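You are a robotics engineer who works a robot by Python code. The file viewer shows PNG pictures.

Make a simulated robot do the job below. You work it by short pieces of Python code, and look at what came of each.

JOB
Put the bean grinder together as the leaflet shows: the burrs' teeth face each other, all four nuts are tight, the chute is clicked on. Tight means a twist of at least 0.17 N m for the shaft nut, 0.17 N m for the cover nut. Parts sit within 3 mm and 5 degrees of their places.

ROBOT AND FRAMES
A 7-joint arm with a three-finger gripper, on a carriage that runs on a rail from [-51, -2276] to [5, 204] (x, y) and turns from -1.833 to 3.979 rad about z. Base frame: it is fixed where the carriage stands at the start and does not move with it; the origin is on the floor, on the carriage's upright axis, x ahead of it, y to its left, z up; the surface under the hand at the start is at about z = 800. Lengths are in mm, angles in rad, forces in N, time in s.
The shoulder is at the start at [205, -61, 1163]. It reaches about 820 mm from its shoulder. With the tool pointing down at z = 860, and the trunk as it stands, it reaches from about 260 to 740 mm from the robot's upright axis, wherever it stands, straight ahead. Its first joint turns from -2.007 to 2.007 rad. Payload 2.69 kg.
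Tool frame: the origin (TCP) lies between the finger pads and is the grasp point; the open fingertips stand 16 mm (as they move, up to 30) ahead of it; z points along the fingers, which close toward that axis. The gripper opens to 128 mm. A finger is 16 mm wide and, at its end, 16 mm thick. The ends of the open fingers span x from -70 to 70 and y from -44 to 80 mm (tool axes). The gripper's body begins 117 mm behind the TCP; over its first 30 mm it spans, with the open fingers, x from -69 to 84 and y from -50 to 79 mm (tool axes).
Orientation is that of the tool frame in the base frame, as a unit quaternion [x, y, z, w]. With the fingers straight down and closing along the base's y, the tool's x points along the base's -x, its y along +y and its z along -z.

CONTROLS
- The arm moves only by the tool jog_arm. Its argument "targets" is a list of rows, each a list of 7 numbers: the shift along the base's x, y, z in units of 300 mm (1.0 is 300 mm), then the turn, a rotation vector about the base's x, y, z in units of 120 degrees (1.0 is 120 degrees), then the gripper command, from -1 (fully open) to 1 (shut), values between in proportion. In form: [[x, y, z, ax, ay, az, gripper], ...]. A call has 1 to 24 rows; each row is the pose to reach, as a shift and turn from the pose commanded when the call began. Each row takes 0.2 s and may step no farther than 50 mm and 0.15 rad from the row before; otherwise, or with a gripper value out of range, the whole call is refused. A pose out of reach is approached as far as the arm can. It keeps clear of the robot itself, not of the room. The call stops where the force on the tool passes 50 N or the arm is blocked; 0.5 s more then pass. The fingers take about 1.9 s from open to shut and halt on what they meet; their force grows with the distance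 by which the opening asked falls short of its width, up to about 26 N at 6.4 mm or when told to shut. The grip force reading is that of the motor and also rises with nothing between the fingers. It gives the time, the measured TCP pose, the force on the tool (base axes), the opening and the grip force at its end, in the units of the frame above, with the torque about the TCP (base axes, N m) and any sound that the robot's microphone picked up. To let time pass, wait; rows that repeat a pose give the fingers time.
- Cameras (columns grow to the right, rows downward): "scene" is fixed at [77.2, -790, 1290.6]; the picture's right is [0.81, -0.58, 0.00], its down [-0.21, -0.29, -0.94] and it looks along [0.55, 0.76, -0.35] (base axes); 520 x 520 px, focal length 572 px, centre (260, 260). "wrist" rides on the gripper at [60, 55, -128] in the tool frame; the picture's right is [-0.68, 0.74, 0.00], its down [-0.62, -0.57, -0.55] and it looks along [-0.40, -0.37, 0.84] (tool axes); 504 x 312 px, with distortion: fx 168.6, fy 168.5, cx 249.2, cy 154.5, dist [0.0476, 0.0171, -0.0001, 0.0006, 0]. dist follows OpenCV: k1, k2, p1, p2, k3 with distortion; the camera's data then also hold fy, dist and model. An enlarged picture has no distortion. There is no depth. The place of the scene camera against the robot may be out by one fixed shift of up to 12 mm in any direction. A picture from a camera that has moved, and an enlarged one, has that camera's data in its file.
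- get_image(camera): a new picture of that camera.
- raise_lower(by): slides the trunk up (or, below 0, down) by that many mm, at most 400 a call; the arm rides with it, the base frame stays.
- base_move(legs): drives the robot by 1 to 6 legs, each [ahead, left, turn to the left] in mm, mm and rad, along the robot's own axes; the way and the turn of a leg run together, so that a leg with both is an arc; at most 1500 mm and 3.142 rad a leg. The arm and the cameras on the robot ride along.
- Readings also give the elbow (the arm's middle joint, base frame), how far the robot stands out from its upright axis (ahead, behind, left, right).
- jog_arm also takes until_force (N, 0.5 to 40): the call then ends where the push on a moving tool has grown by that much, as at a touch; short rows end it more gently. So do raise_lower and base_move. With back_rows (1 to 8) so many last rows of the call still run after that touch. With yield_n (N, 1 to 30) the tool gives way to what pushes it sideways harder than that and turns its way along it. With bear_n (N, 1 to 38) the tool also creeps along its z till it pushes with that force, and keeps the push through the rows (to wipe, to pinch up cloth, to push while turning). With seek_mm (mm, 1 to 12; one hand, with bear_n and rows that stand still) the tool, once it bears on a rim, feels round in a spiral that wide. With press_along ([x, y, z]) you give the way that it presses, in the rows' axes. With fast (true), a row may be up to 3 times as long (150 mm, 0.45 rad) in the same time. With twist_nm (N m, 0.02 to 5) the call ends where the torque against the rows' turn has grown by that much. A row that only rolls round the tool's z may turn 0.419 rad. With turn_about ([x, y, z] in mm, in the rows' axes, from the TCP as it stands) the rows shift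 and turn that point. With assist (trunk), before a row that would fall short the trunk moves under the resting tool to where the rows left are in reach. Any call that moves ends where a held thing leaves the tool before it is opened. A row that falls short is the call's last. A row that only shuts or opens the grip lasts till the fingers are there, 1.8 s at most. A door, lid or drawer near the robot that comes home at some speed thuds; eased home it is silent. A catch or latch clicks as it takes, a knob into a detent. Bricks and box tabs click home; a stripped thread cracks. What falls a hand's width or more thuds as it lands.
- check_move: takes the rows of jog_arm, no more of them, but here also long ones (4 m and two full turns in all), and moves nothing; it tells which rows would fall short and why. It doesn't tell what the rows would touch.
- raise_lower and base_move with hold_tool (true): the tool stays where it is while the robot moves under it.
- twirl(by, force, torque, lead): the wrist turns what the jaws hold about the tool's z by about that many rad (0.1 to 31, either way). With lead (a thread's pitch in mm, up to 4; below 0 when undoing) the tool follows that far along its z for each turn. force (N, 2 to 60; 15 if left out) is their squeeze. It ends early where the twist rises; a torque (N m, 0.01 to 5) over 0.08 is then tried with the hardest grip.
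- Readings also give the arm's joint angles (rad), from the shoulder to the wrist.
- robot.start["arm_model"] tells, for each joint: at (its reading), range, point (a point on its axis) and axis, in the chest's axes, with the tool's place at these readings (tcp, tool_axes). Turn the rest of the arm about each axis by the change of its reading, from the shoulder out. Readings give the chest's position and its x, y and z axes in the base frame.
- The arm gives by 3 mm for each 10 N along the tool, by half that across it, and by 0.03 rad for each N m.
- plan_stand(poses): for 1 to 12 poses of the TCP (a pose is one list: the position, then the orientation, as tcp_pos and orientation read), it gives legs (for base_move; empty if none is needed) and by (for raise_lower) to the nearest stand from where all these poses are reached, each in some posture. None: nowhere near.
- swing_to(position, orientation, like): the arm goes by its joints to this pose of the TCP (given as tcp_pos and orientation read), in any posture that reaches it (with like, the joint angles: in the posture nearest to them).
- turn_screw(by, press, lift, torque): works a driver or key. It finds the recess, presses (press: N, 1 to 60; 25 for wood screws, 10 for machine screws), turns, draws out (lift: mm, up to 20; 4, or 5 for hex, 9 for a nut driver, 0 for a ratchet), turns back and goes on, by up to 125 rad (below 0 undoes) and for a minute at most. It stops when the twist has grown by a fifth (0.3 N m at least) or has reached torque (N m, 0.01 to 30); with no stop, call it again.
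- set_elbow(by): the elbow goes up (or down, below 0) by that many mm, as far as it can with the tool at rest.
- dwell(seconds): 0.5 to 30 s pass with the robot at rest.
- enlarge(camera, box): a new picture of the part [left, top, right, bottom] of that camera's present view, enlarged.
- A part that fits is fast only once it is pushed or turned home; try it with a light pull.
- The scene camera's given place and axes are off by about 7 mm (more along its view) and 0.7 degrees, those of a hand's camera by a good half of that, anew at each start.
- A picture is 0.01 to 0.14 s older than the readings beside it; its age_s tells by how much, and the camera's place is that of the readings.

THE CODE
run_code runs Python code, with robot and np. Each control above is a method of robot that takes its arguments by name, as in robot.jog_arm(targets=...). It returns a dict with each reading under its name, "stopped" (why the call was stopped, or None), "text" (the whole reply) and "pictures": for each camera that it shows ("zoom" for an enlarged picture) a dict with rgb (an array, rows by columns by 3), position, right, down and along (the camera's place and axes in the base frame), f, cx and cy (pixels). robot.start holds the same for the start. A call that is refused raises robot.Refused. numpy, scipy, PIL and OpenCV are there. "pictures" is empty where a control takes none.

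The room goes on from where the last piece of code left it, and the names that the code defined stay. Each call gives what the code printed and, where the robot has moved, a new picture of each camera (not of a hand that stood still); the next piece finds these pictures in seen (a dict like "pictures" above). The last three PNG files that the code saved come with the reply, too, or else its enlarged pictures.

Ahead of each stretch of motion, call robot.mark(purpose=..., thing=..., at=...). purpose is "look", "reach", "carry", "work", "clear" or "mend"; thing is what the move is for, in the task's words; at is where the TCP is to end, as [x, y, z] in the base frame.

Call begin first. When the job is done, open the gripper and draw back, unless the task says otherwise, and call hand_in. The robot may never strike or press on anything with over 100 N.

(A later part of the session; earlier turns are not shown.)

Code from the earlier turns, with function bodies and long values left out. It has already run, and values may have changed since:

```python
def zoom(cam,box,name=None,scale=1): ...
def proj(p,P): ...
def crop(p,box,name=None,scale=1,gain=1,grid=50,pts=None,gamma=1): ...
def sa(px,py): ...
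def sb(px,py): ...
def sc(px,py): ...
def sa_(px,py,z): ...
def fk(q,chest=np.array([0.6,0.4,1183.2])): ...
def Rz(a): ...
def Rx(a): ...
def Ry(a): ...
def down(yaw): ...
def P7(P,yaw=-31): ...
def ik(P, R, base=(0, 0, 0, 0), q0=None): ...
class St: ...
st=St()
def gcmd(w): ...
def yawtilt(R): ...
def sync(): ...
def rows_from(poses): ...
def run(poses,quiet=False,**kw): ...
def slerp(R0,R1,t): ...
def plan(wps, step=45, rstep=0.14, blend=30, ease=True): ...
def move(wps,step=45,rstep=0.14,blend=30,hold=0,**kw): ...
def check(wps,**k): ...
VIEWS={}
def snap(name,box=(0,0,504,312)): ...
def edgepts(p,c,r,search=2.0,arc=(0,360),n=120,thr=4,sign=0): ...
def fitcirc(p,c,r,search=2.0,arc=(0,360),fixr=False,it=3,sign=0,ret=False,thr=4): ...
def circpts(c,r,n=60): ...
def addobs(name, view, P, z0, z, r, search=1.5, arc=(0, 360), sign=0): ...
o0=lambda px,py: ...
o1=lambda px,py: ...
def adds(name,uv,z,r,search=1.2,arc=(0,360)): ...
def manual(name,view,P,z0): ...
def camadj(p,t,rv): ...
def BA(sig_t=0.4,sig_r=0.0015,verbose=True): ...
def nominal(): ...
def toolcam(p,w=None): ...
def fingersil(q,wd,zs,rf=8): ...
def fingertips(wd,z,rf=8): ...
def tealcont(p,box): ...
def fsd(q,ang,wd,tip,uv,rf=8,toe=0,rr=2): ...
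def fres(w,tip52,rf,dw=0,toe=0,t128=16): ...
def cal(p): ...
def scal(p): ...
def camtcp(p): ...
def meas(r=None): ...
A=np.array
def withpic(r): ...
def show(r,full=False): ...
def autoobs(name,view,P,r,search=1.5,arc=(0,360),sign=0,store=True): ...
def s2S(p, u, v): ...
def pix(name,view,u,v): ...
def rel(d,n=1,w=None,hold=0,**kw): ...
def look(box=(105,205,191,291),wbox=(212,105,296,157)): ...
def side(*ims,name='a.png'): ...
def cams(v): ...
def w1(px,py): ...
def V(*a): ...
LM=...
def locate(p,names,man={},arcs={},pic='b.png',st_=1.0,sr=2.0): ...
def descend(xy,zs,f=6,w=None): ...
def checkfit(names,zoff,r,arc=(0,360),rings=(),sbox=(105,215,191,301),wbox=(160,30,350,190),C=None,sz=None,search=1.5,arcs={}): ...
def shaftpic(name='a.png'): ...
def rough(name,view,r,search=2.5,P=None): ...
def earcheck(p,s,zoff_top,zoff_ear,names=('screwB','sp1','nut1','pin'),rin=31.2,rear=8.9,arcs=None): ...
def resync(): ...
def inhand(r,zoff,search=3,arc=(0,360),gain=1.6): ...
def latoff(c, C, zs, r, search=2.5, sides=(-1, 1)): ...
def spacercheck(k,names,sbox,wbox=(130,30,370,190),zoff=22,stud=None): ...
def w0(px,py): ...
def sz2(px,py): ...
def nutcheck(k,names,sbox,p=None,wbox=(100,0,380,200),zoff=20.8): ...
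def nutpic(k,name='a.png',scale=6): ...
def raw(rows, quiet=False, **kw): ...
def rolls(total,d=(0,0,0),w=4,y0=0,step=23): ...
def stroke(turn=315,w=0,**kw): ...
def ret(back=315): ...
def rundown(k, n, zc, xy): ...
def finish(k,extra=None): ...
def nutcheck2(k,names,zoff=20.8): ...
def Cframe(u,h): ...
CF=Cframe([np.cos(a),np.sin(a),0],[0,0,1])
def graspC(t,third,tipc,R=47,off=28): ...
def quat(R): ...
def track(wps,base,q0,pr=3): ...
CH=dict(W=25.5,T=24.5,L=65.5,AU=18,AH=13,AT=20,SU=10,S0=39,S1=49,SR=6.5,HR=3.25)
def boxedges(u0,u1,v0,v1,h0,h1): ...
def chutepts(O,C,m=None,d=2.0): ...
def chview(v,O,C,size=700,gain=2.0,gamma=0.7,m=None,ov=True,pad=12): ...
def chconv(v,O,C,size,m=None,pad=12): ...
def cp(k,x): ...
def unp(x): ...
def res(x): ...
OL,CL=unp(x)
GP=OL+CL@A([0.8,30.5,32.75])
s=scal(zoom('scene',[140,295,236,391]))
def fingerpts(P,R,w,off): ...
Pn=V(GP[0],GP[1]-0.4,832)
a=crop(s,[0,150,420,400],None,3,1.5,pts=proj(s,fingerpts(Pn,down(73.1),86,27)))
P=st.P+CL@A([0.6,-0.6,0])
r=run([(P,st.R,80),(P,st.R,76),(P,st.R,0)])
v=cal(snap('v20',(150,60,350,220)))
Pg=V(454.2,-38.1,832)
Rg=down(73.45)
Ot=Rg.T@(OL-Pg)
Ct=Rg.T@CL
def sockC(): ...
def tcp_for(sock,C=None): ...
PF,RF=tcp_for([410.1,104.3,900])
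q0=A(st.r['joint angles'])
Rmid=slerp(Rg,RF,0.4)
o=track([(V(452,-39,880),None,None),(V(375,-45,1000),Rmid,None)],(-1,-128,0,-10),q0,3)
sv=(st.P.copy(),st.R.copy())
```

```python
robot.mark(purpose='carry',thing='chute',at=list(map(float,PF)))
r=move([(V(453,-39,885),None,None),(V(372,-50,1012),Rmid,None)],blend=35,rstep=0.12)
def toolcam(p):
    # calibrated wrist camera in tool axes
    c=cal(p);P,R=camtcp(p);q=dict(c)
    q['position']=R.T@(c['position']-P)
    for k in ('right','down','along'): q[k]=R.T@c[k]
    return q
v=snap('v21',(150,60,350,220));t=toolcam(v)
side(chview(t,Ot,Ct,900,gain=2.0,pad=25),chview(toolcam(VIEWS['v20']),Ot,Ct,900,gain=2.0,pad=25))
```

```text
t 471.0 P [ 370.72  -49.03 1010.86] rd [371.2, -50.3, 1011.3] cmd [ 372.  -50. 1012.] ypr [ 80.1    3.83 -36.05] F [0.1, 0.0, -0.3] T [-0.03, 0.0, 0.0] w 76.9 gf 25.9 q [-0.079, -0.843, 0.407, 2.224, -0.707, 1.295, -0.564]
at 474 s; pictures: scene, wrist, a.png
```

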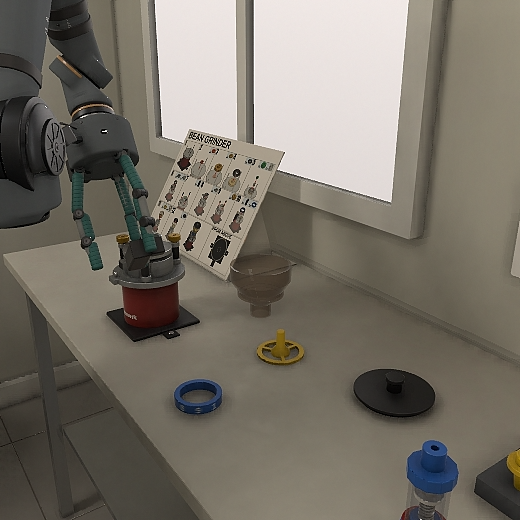

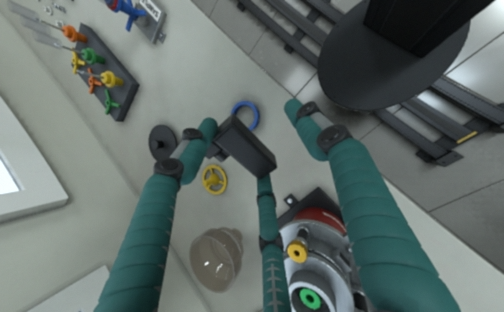

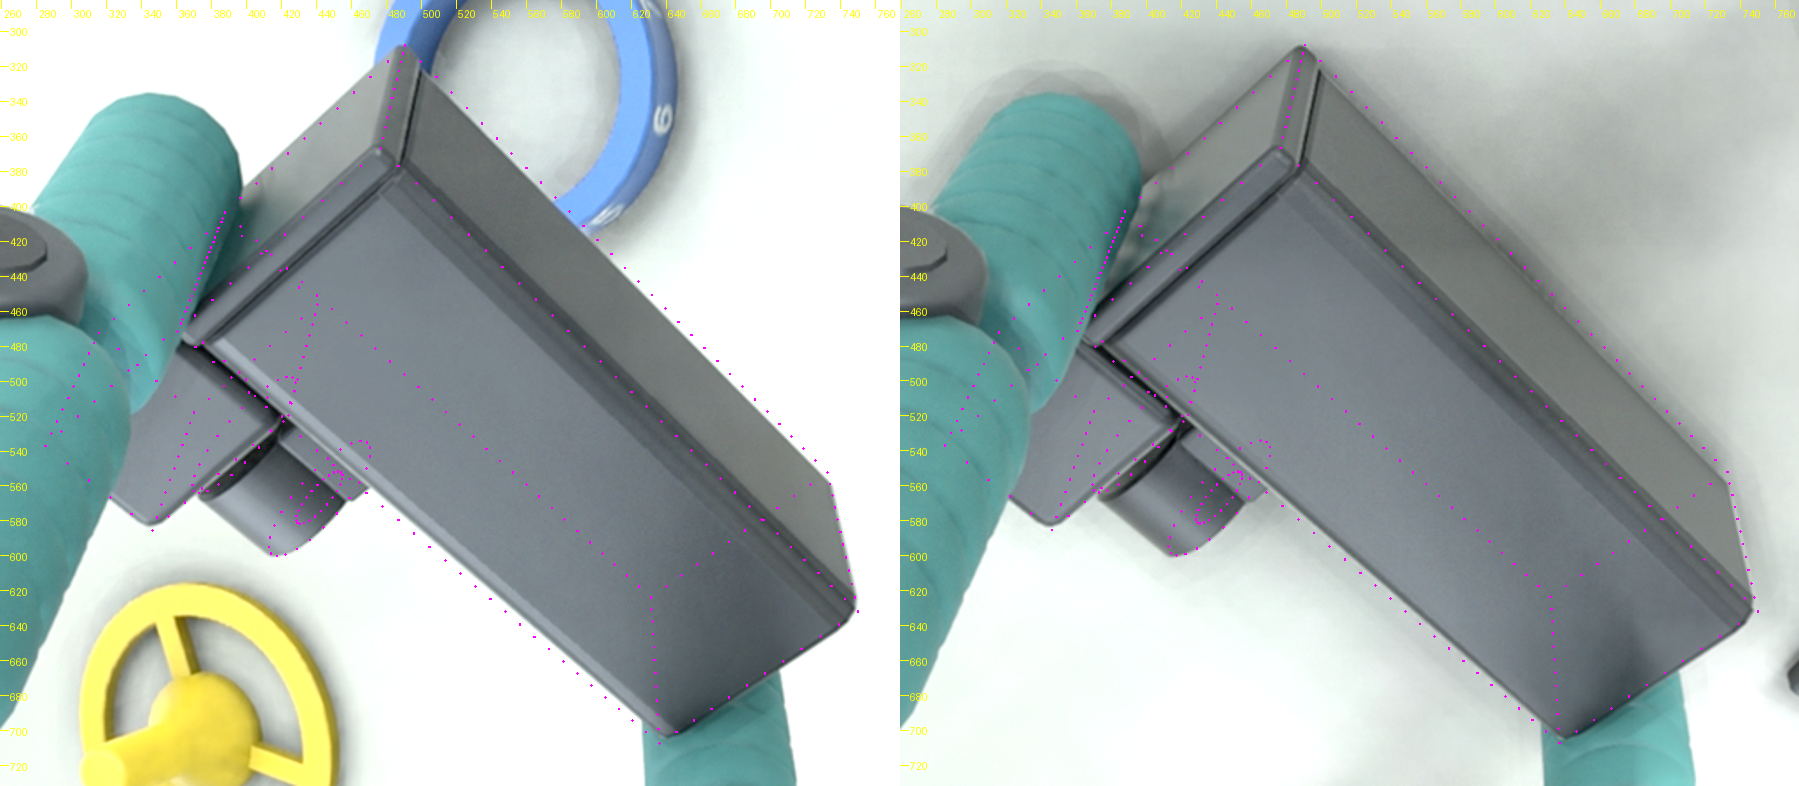

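```python
r=robot.base_move(legs=[[4.3,190,0]]);st.r=r;print(r['text'])
resync();print(st.P,yawtilt(st.R))
PA,RA=tcp_for([408.5,104.3,922])
check([(PA+V(-10,6,30),RA,None),(PA,RA,None),(PF,RF,None)])
```

```text
clock: 482.7
tcp_pos: [375.1, 141.6, 1009.8]
orientation: [-0.603, 0.735, -0.216, -0.223]
wrist_force: [0.3, 0.6, 0.5]
wrist_torque: [-0.03, -0.01, 0.02]
grip_width: 76.9
grip_force: 25.7
joint angles: [-0.077, -0.843, 0.405, 2.224, -0.707, 1.293, -0.565]
elbow: [305.0, 189.7, 1424.3]
trunk travel left (down, up): [-790.0, 200.0]
robot x, y, heading: [-1.1, 64.2, -0.002]
stands out: [450.0, 218.0, 354.0, 2550.0]
chest position: [0.4, 63.0, 1172.0]
chest axes: [[1.0, -0.0023, 0.0001], [0.0023, 1.0, -0.001], [-0.0001, 0.001, 1.0]]
[ 375.1  141.6 1009.8] [ 79.99   3.86 -35.99]
10 every row is in reach
at 483 s; pictures: scene, wrist
```

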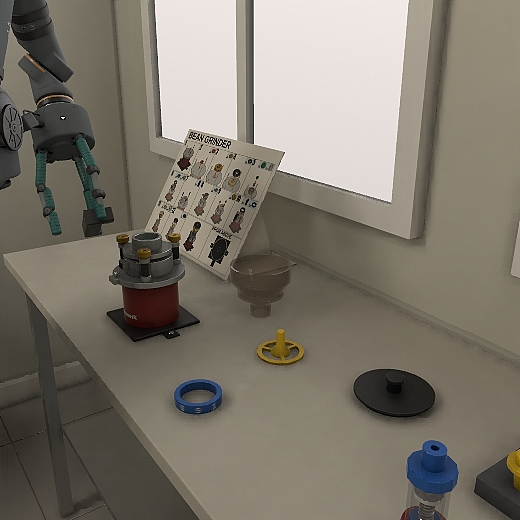

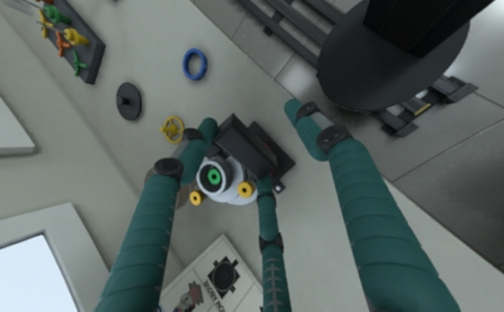

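```python
P1,_=tcp_for([386,106,945]);P2,_=tcp_for([388,104.3,920]);P3,_=tcp_for([406,104.3,918])
r=move([(P1,RF,None),(P2,RF,None),(P3,RF,None)],blend=12,step=22,rstep=0.11)
v=snap('v22',(130,40,380,260));c=cal(v)
Oc=v['P']+v['R']@Ot;Cc=v['R']@Ct
pp=np.vstack([circpts(LM[k][0],LM[k][1],20) for k in ('pin','nutB','nutC','screwB')]+[circpts(LM['plate'][0],62.3,150)])
crop(c,[0,0,c['rgb'].shape[1],c['rgb'].shape[0]],'a.png',0.9,1.5,grid=200,pts=proj(c,np.vstack([pp,chutepts(Oc,Cc)])))
s=scal(zoom('scene',[65,235,151,321]))
crop(s,[0,0,520,520],'b.png',2,1.7,pts=proj(s,np.vstack([pp,chutepts(Oc,Cc)])))
print(Oc+Cc@sockC(),Cc)
```

```text
t 487.8 P [371.9  122.52 908.7 ] rd [371.2, 123.9, 910.6] cmd [370.62 124.58 911.02] ypr [ 90.57   1.39 -89.8 ] F [0.7, 0.3, 0.3] T [0.01, 0.01, -0.02] w 76.9 gf 26.1 q [-0.45, -0.552, 1.55, 1.578, -1.166, 1.922, -0.639]
[407.26 102.14 915.48] [[ 1.    0.02  0.  ]
 [-0.02  1.   -0.  ]
 [-0.    0.    1.  ]]
at 494 s; pictures: scene, wrist, a.png, b.png
```

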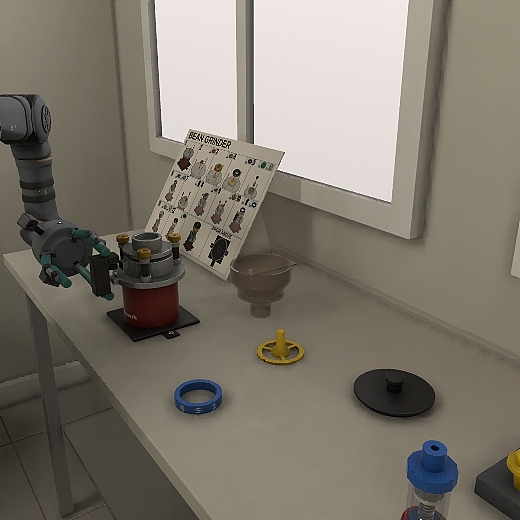

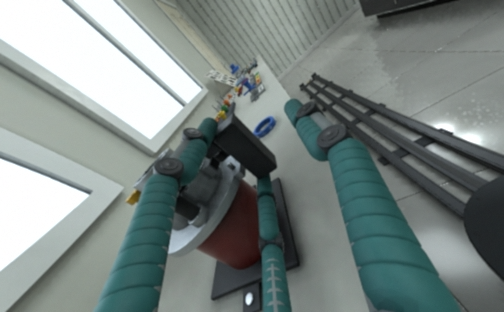

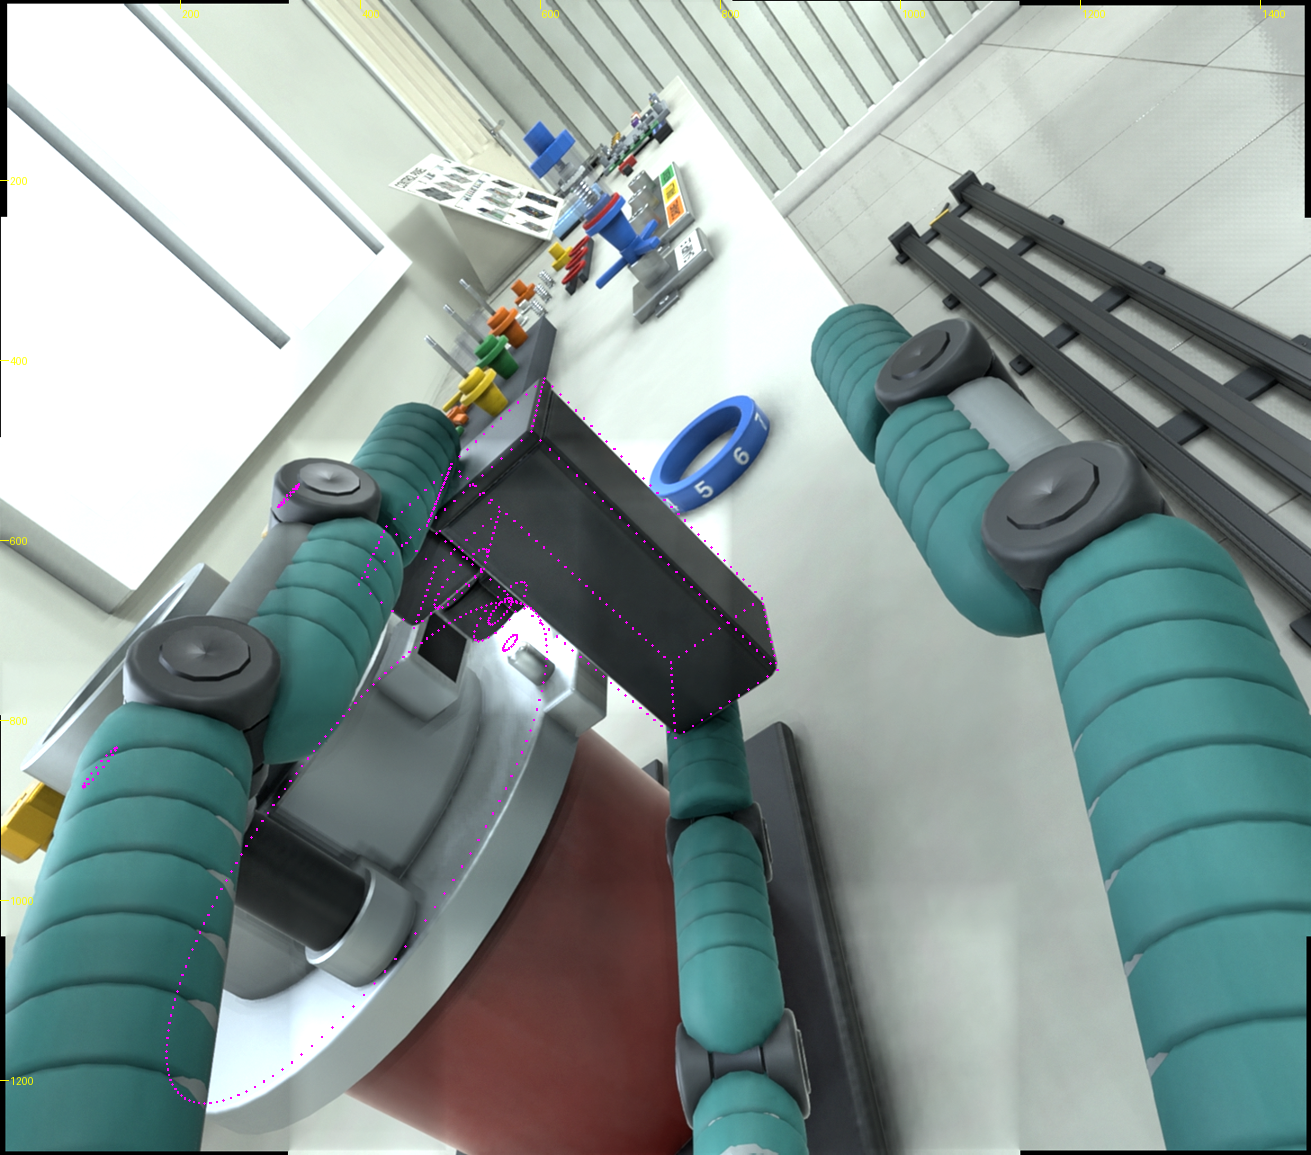

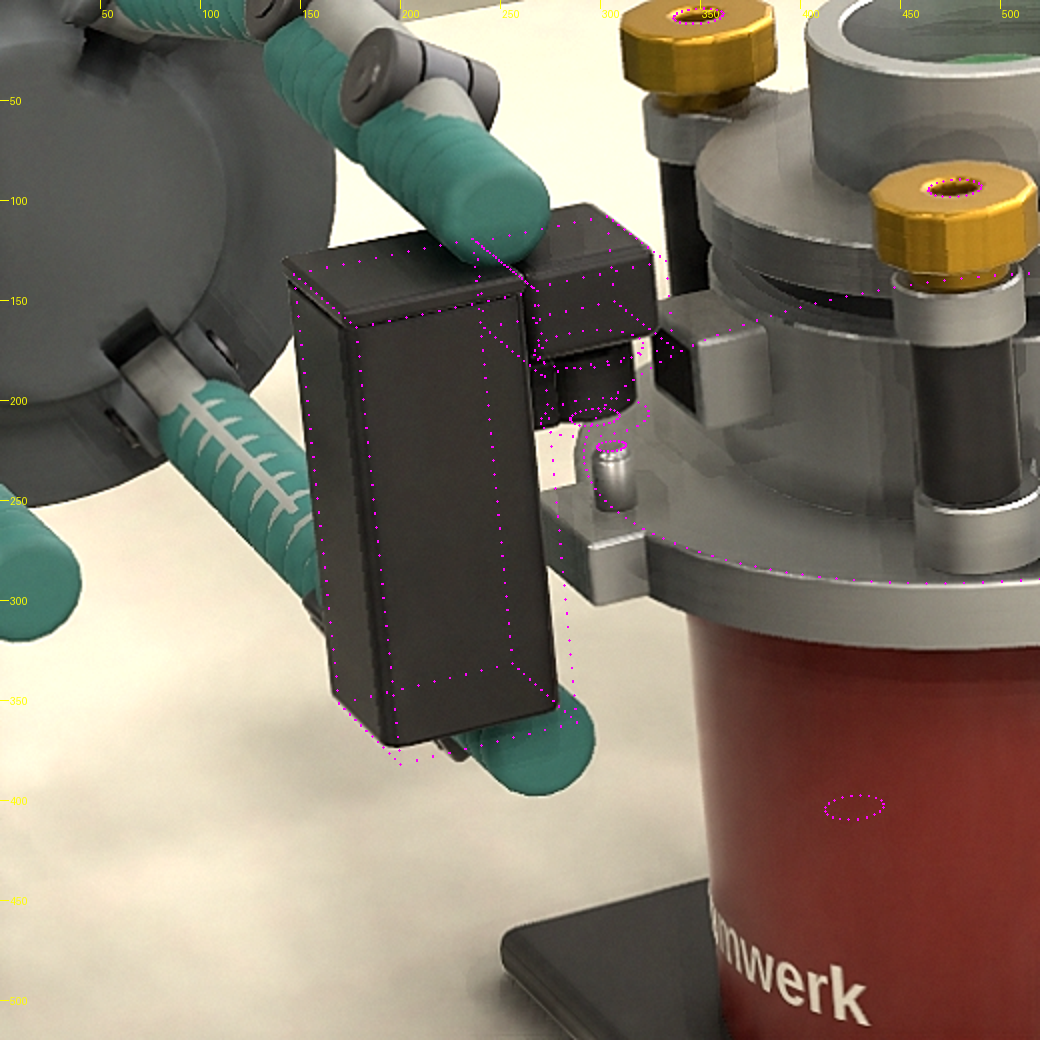

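```python
def pinpts(P=(410.12,104.29)):
    return np.vstack([circpts([P[0],P[1],909.7],2.0,16),circpts([P[0],P[1],908.3],3.2,20),circpts([P[0],P[1],900],3.2,20)])
def sockpts(S):
    return np.vstack([circpts(S,7.5,40),circpts(A(S)+V(0,0,10),7.5,40),circpts(S,3.4,12)])
def chpics(S,v,s,dP=(0,0,0),gain=2.2):
    c=dict(cal(v));c['position']=c['position']+A(dP)
    pts=np.vstack([pinpts(),sockpts(S)])
    u,w_=proj(c,[410,104,912])[0];a=crop(c,[u-90,w_-90,u+90,w_+90],None,5,gain*0.6,grid=20,pts=proj(c,pts),gamma=0.6)
    u,w_=proj(s,[410,104,912])[0];b=crop(s,[u-60,w_-60,u+60,w_+60],None,7.5,gain*0.7,grid=20,pts=proj(s,pts),gamma=0.7)
    side(a,b)
S0=Oc+Cc@sockC()
dP=A([-1.3,1.5,2.2])
chpics(S0+dP,v,s,dP)
```

```text
at 494 s; pictures: a.png
```

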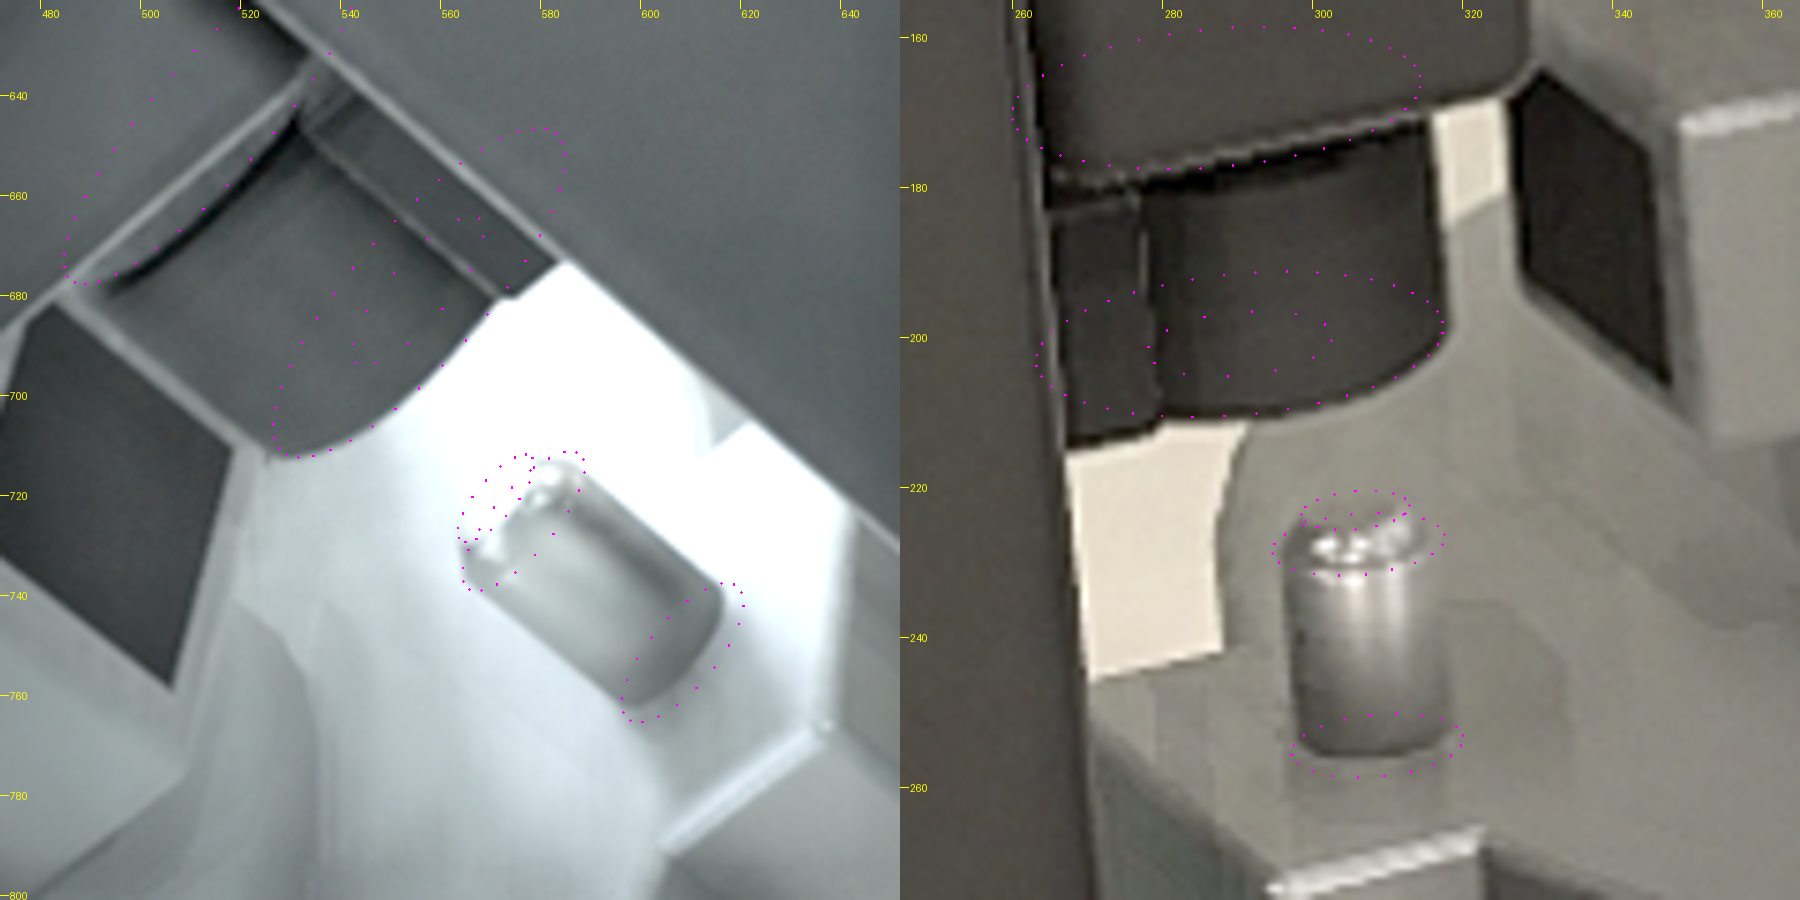

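```python
r=rel([4.0,0.7,-5.0],n=3,hold=1)
v=snap('v23',(170,110,280,200));s=scal(zoom('scene',[65,235,151,321]))
S0=v['P']+v['R']@(Ot+Ct@sockC());print(S0)
St=A([410.1,104.3,912.7])
chpics(St,v,s,St-S0)
```

```text
t 497.3 P [374.65 123.39 904.34] rd [373.9, 123.0, 906.5] cmd [374.62 125.28 906.02] ypr [ 90.62   1.34 -89.88] F [-0.2, -0.1, -1.4] T [0.04, 0.01, 0.0] w 76.9 gf 26.1 q [-0.452, -0.543, 1.566, 1.557, -1.18, 1.932, -0.648]
[410.03 103.05 911.12]
at 499 s; pictures: scene, wrist, a.png
```

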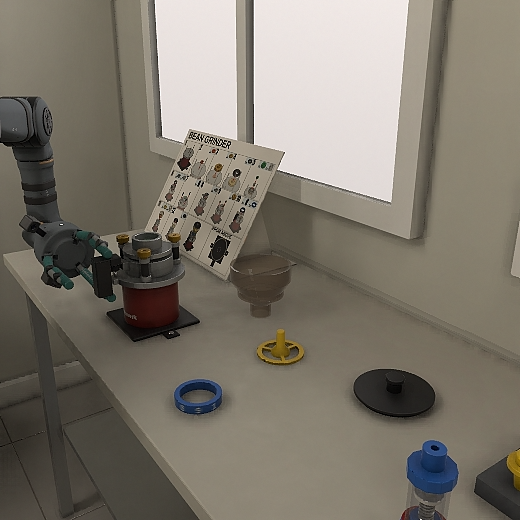

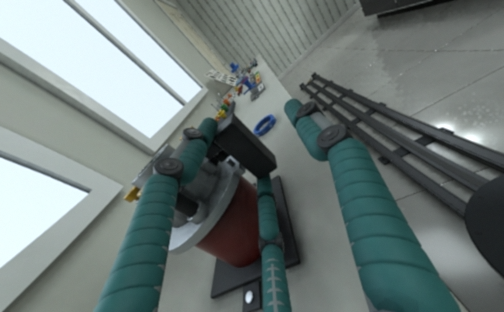

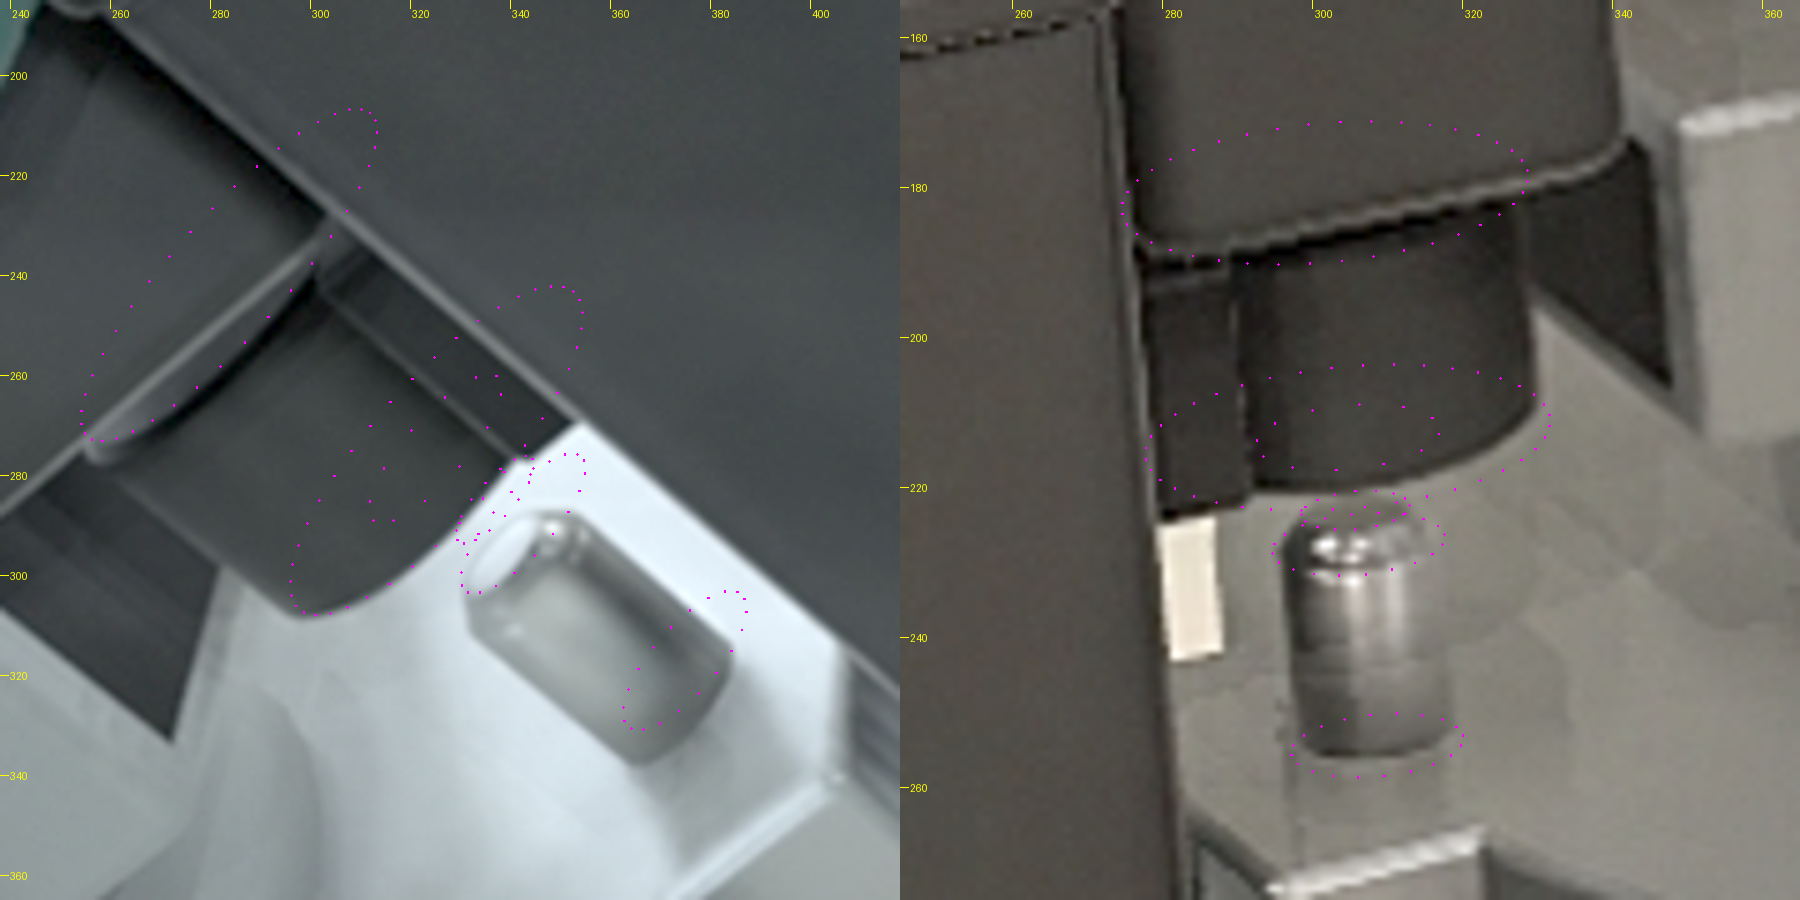

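```python
r=rel([1.0,1.1,-2.0],n=2,hold=1)
v=snap('v24',(170,110,280,200));s=scal(zoom('scene',[65,235,151,321]))
S0=v['P']+v['R']@(Ot+Ct@sockC());print(S0)
St=A([410.1,104.3,911.5])
chpics(St,v,s,St-S0)
```

```text
t 501.8 P [375.96 123.76 903.58] rd [375.2, 125.2, 905.4] cmd [375.62 126.38 904.02] ypr [ 90.48   1.4  -89.84] F [-0.2, -0.1, -1.2] T [0.0, -0.01, 0.02] w 76.9 gf 25.6 q [-0.456, -0.538, 1.569, 1.546, -1.185, 1.939, -0.654]
[411.3  103.37 910.43]
at 503 s; pictures: scene, wrist, a.png
```

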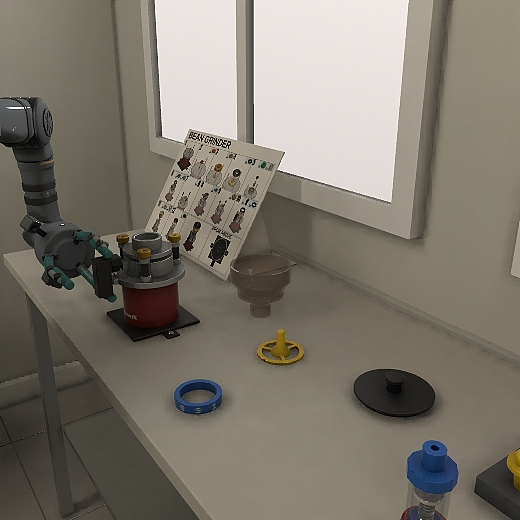

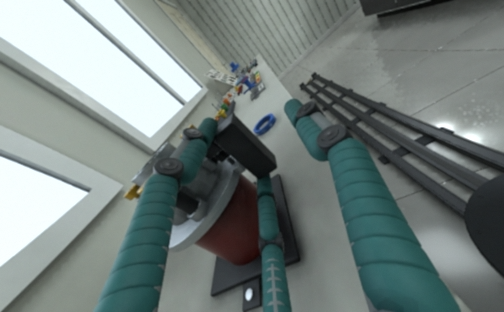

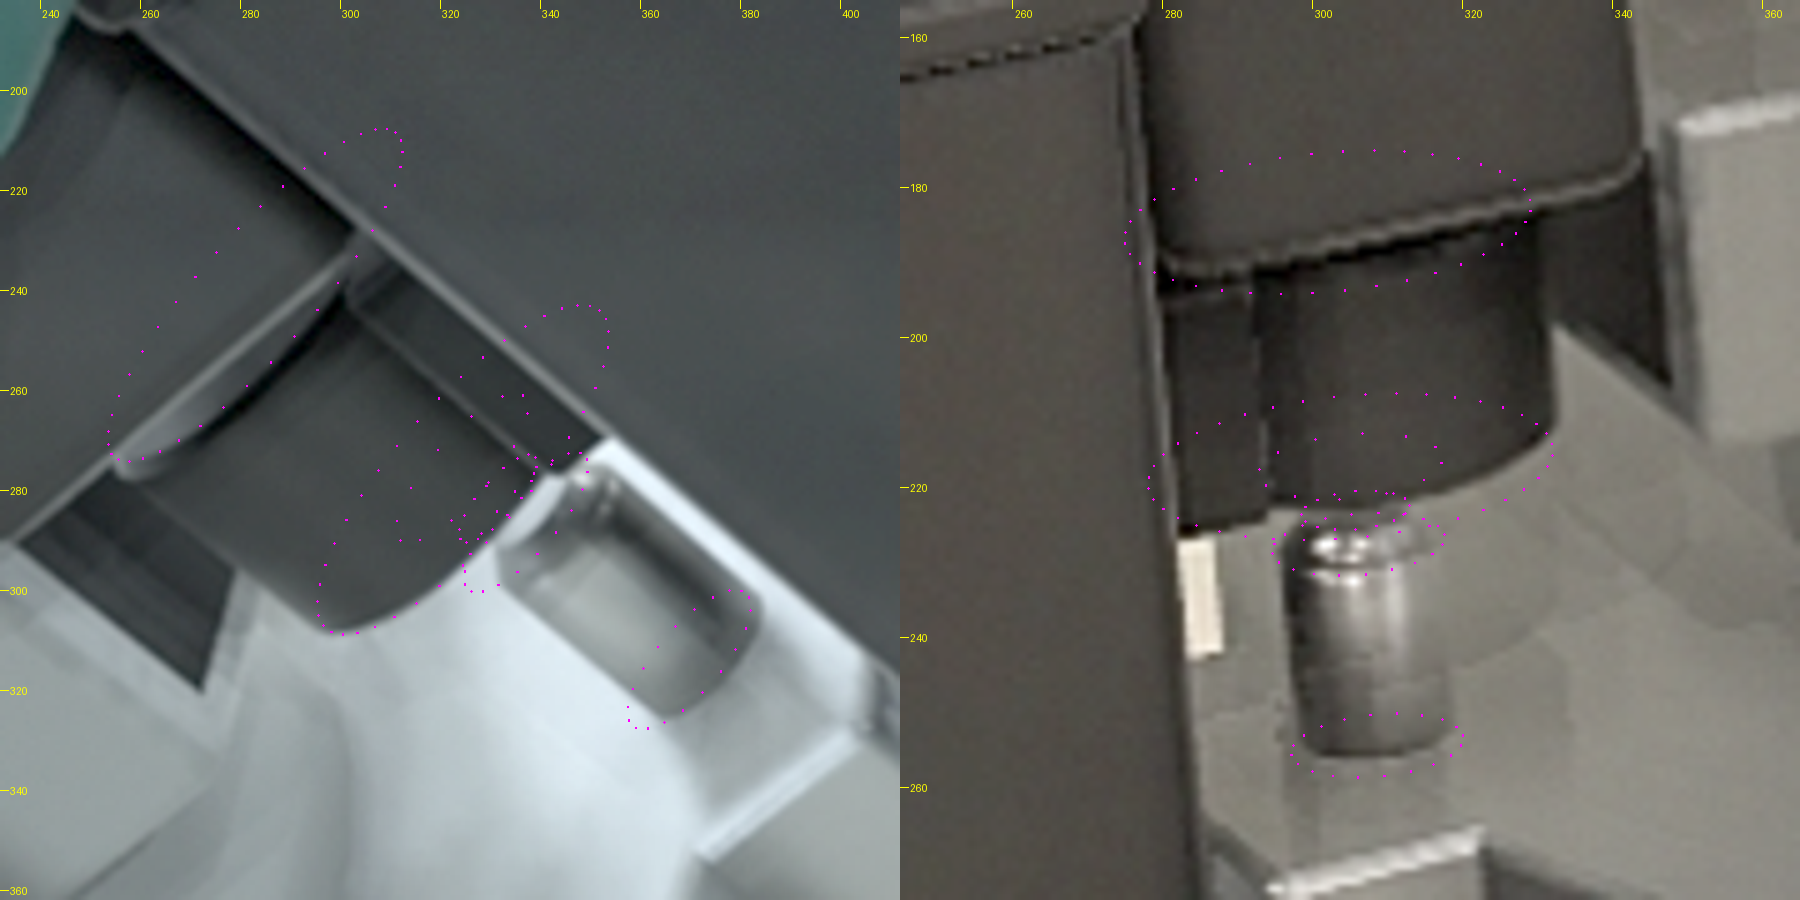

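```python
robot.mark(purpose='work',thing='chute',at=list(map(float,PF)))
Pc=st.P+V(-0.2,-0.1,0);Rc_=st.R.copy()
r=run([(Pc+V(0,0,-d),Rc_,0) for d in (2,4,6,8,10,12,14)],until_force=7)
print(r['text'])
v=snap('v25',(170,110,280,200));s=scal(zoom('scene',[65,235,151,321]))
S0=v['P']+v['R']@(Ot+Ct@sockC());print(S0)
St=A([410.1,104.3,S0[2]+1.8])
chpics(St,v,s,St-S0)
```

```text
t 505.8 P [375.82 124.21 892.38] rd [375.2, 124.6, 892.4] cmd [375.2 124.6 892.4] ypr [ 90.47   1.38 -90.1 ] F [-0.2, 0.4, 0.7] T [0.04, 0.0, -0.01] w 76.9 gf 25.8 q [-0.466, -0.524, 1.616, 1.496, -1.196, 1.948, -0.658]
    heard: snap
    stopped in row 7: the force on the tool changed by as much as was asked; the commanded pose now lies on the row's line, as far along as the tool got
clock: 505.8
tcp_pos: [375.2, 124.6, 892.4]
orientation: [0.495, -0.504, 0.492, 0.508]
wrist_force: [-0.2, 0.4, 0.7]
wrist_torque: [0.04, 0.0, -0.01]
grip_width: 76.9
grip_force: 25.8
joint angles: [-0.466, -0.524, 1.616, 1.496, -1.196, 1.948, -0.658]
elbow: [359.0, 369.8, 1123.1]
joints allow a turn about the tool's z of: [4.538, -2.269]
trunk travel left (down, up): [-790.0, 200.0]
robot x, y, heading: [-1.1, 63.8, -0.002]
stands out: [439.0, 219.0, 405.0, 2549.0]
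chest position: [1.1, 61.8, 1173.0]
chest axes: [[1.0, -0.0024, 0.0], [0.0024, 1.0, 0.0], [0.0, 0.0, 1.0]]
heard: snap
stopped in row 7: the force on the tool changed by as much as was asked; the commanded pose now lies on the row's line, as far along as the tool got
[411.17 103.87 899.33]
at 507 s; pictures: scene, wrist, a.png
```

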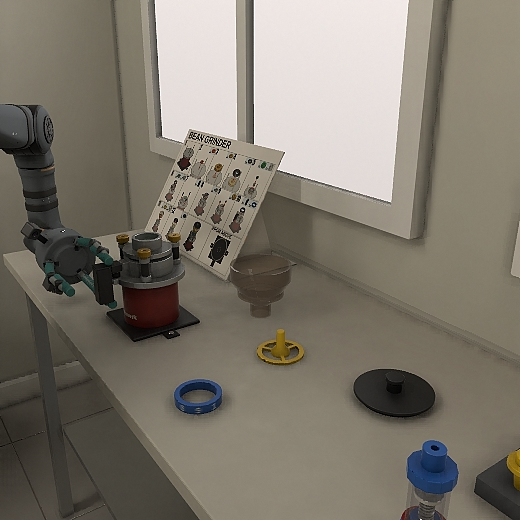

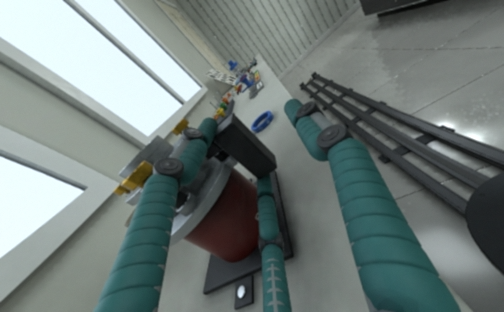

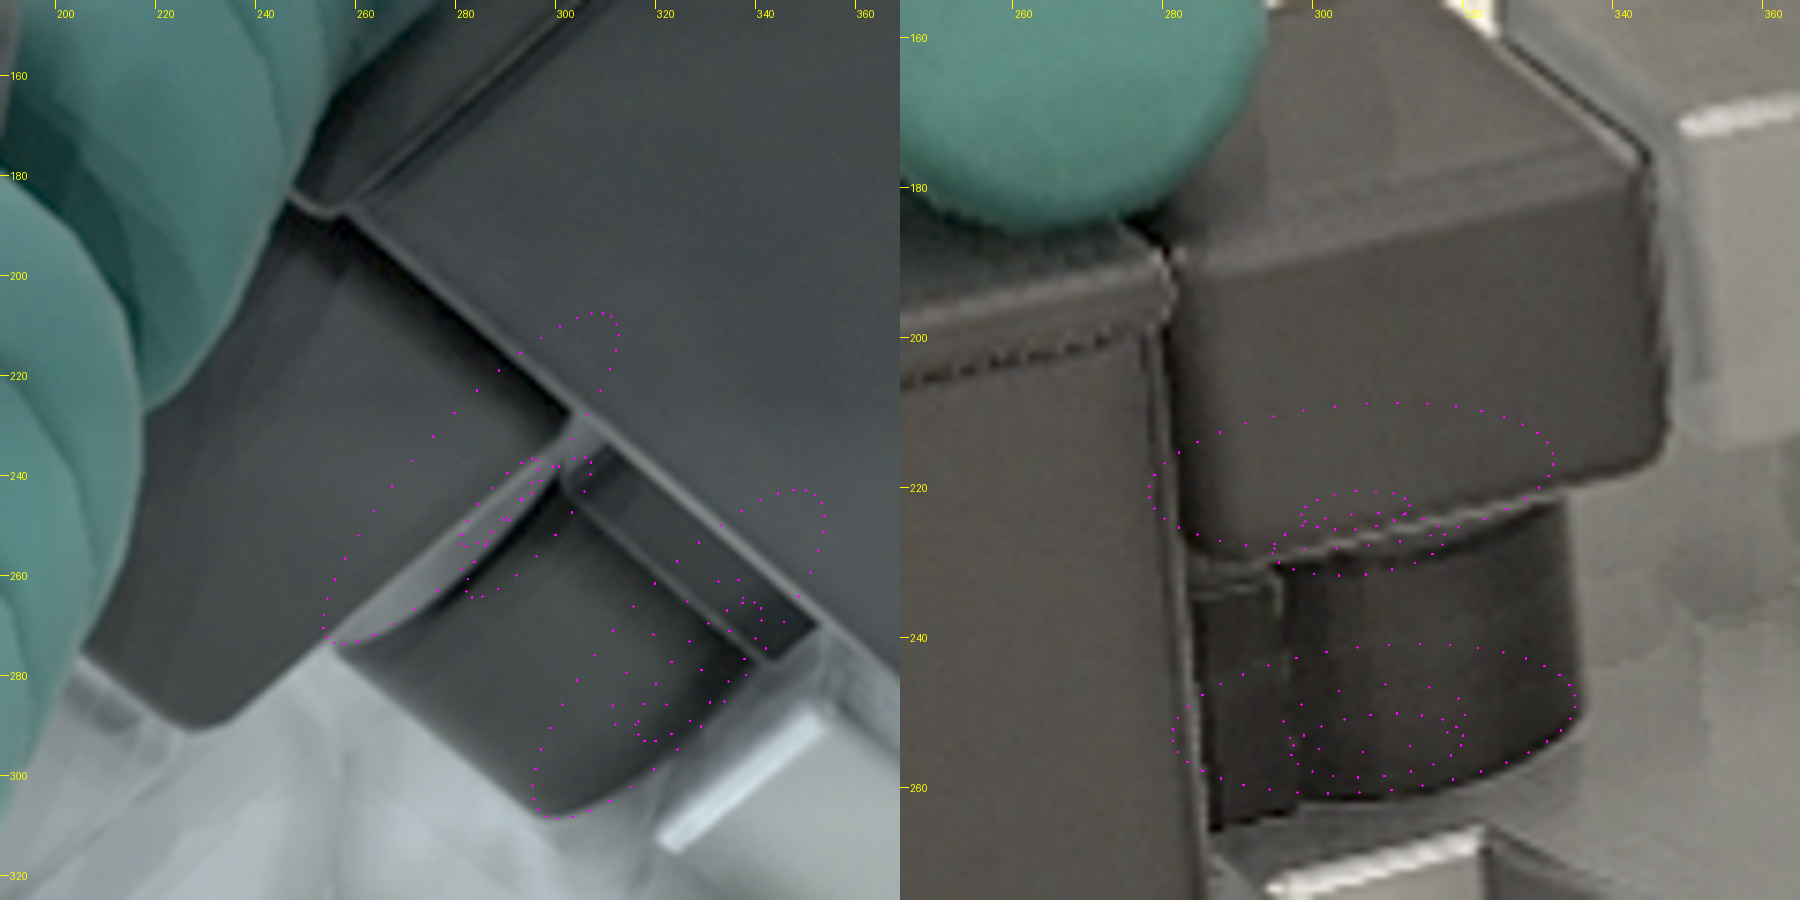

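```python
resync();Pc=st.P.copy();Rc_=st.R.copy()
r=run([(Pc+V(0,0,d),Rc_,0) for d in (0.7,1.4,2.1,2.8,3.5)],until_force=4)
print(r['text'])
s=scal(zoom('scene',[65,235,151,321]))
crop(s,[100,100,420,420],'a.png',3,1.7,pts=proj(s,chutepts(A([410.1,104.3,900.3])-CF@sockC(),CF)))
```

```text
t 510.6 P [375.82 124.27 892.4 ] rd [375.2, 124.6, 892.4] cmd [375.2 124.6 892.4] ypr [ 90.48   1.46 -90.07] F [-2.5, -3.0, -0.9] T [0.09, 0.0, -0.02] w 76.9 gf 26.0 q [-0.466, -0.52, 1.616, 1.494, -1.196, 1.951, -0.661]
    stopped in row 3: the force on the tool changed by as much as was asked; the commanded pose now lies on the row's line, as far along as the tool got
clock: 510.6
tcp_pos: [375.2, 124.6, 892.4]
orientation: [0.495, -0.505, 0.491, 0.509]
wrist_force: [-2.5, -3.0, -0.9]
wrist_torque: [0.09, 0.0, -0.02]
grip_width: 76.9
grip_force: 26.0
joint angles: [-0.466, -0.52, 1.616, 1.494, -1.196, 1.951, -0.661]
elbow: [359.0, 369.8, 1123.1]
joints allow a turn about the tool's z of: [4.538, -2.269]
trunk travel left (down, up): [-790.0, 200.0]
robot x, y, heading: [-1.1, 63.7, -0.002]
stands out: [440.0, 219.0, 405.0, 2549.0]
chest position: [0.9, 61.6, 1173.1]
chest axes: [[1.0, -0.0025, 0.0002], [0.0025, 1.0, 0.0002], [-0.0002, -0.0002, 1.0]]
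stopped in row 3: the force on the tool changed by as much as was asked; the commanded pose now lies on the row's line, as far along as the tool got
at 511 s; pictures: scene, wrist, a.png
```

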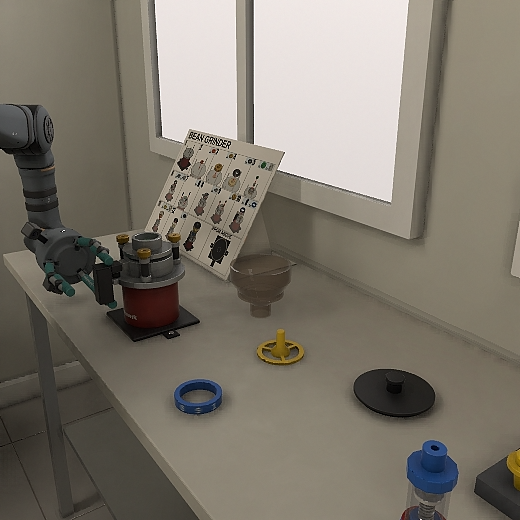

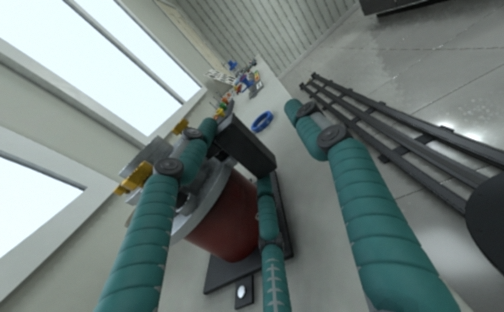

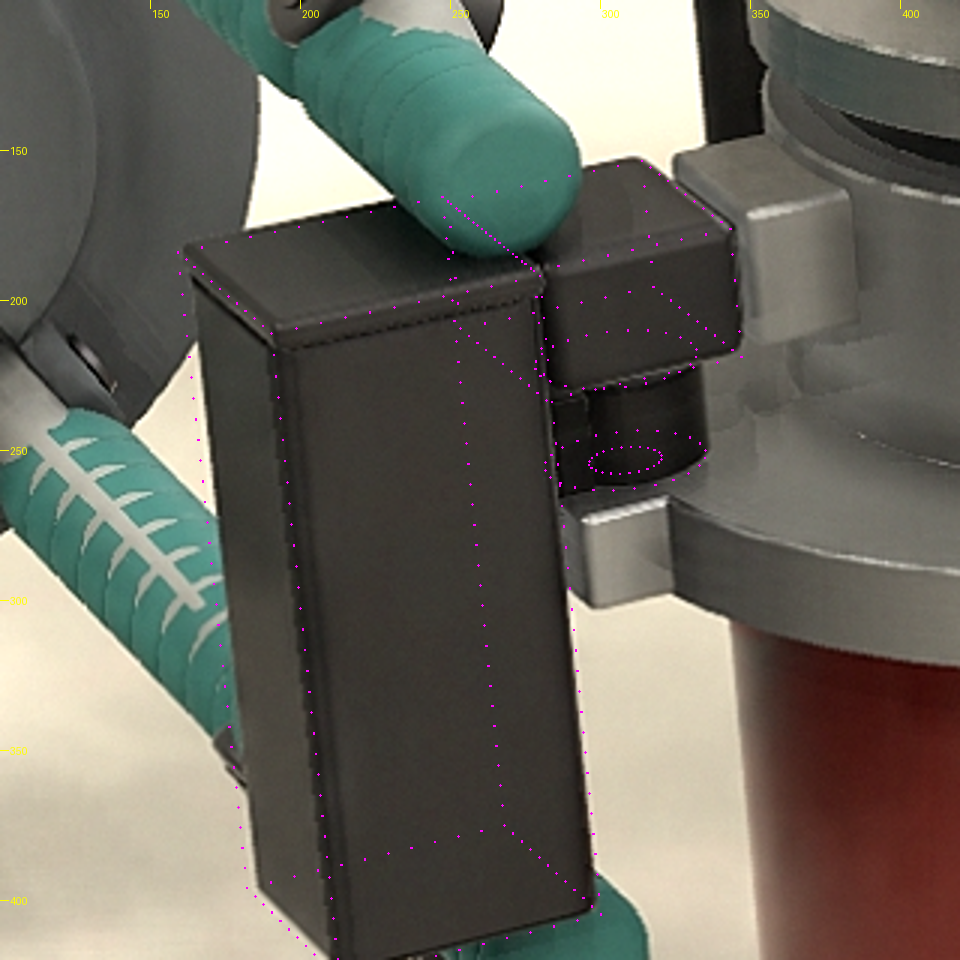

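```python
resync()
r=run([(st.P,st.R,0)]*4,bear_n=5,press_along=[0,0,1])
print(r['text'])
s=scal(zoom('scene',[65,235,151,321]))
crop(s,[100,100,420,420],'a.png',3,1.7,pts=proj(s,chutepts(A([410.1,104.3,900.3])-CF@sockC(),CF)))
```

```text
t 514.0 P [375.87 124.32 891.86] rd [375.3, 124.6, 892.5] cmd [375.3 124.6 892.5] ypr [ 90.52   1.51 -89.89] F [-4.9, -1.9, -6.3] T [0.1, 0.06, -0.04] w 76.9 gf 26.0 q [-0.464, -0.522, 1.613, 1.496, -1.194, 1.948, -0.661]
    mean force: [-4.26, -1.51, -5.07]
clock: 514.0
tcp_pos: [375.3, 124.6, 892.5]
orientation: [0.496, -0.505, 0.49, 0.508]
wrist_force: [-4.9, -1.9, -6.3]
mean force: [-4.26, -1.51, -5.07]
wrist_torque: [0.1, 0.06, -0.04]
grip_width: 76.9
grip_force: 26.0
joint angles: [-0.464, -0.522, 1.613, 1.496, -1.194, 1.948, -0.661]
elbow: [360.5, 370.3, 1126.7]
joints allow a turn about the tool's z of: [4.538, -2.269]
trunk travel left (down, up): [-790.0, 200.0]
robot x, y, heading: [-1.1, 63.8, -0.002]
stands out: [440.0, 218.0, 405.0, 2550.0]
chest position: [0.8, 61.8, 1173.1]
chest axes: [[1.0, -0.0024, 0.0003], [0.0024, 1.0, 0.0001], [-0.0003, -0.0001, 1.0]]
at 515 s; pictures: scene, wrist, a.png
```

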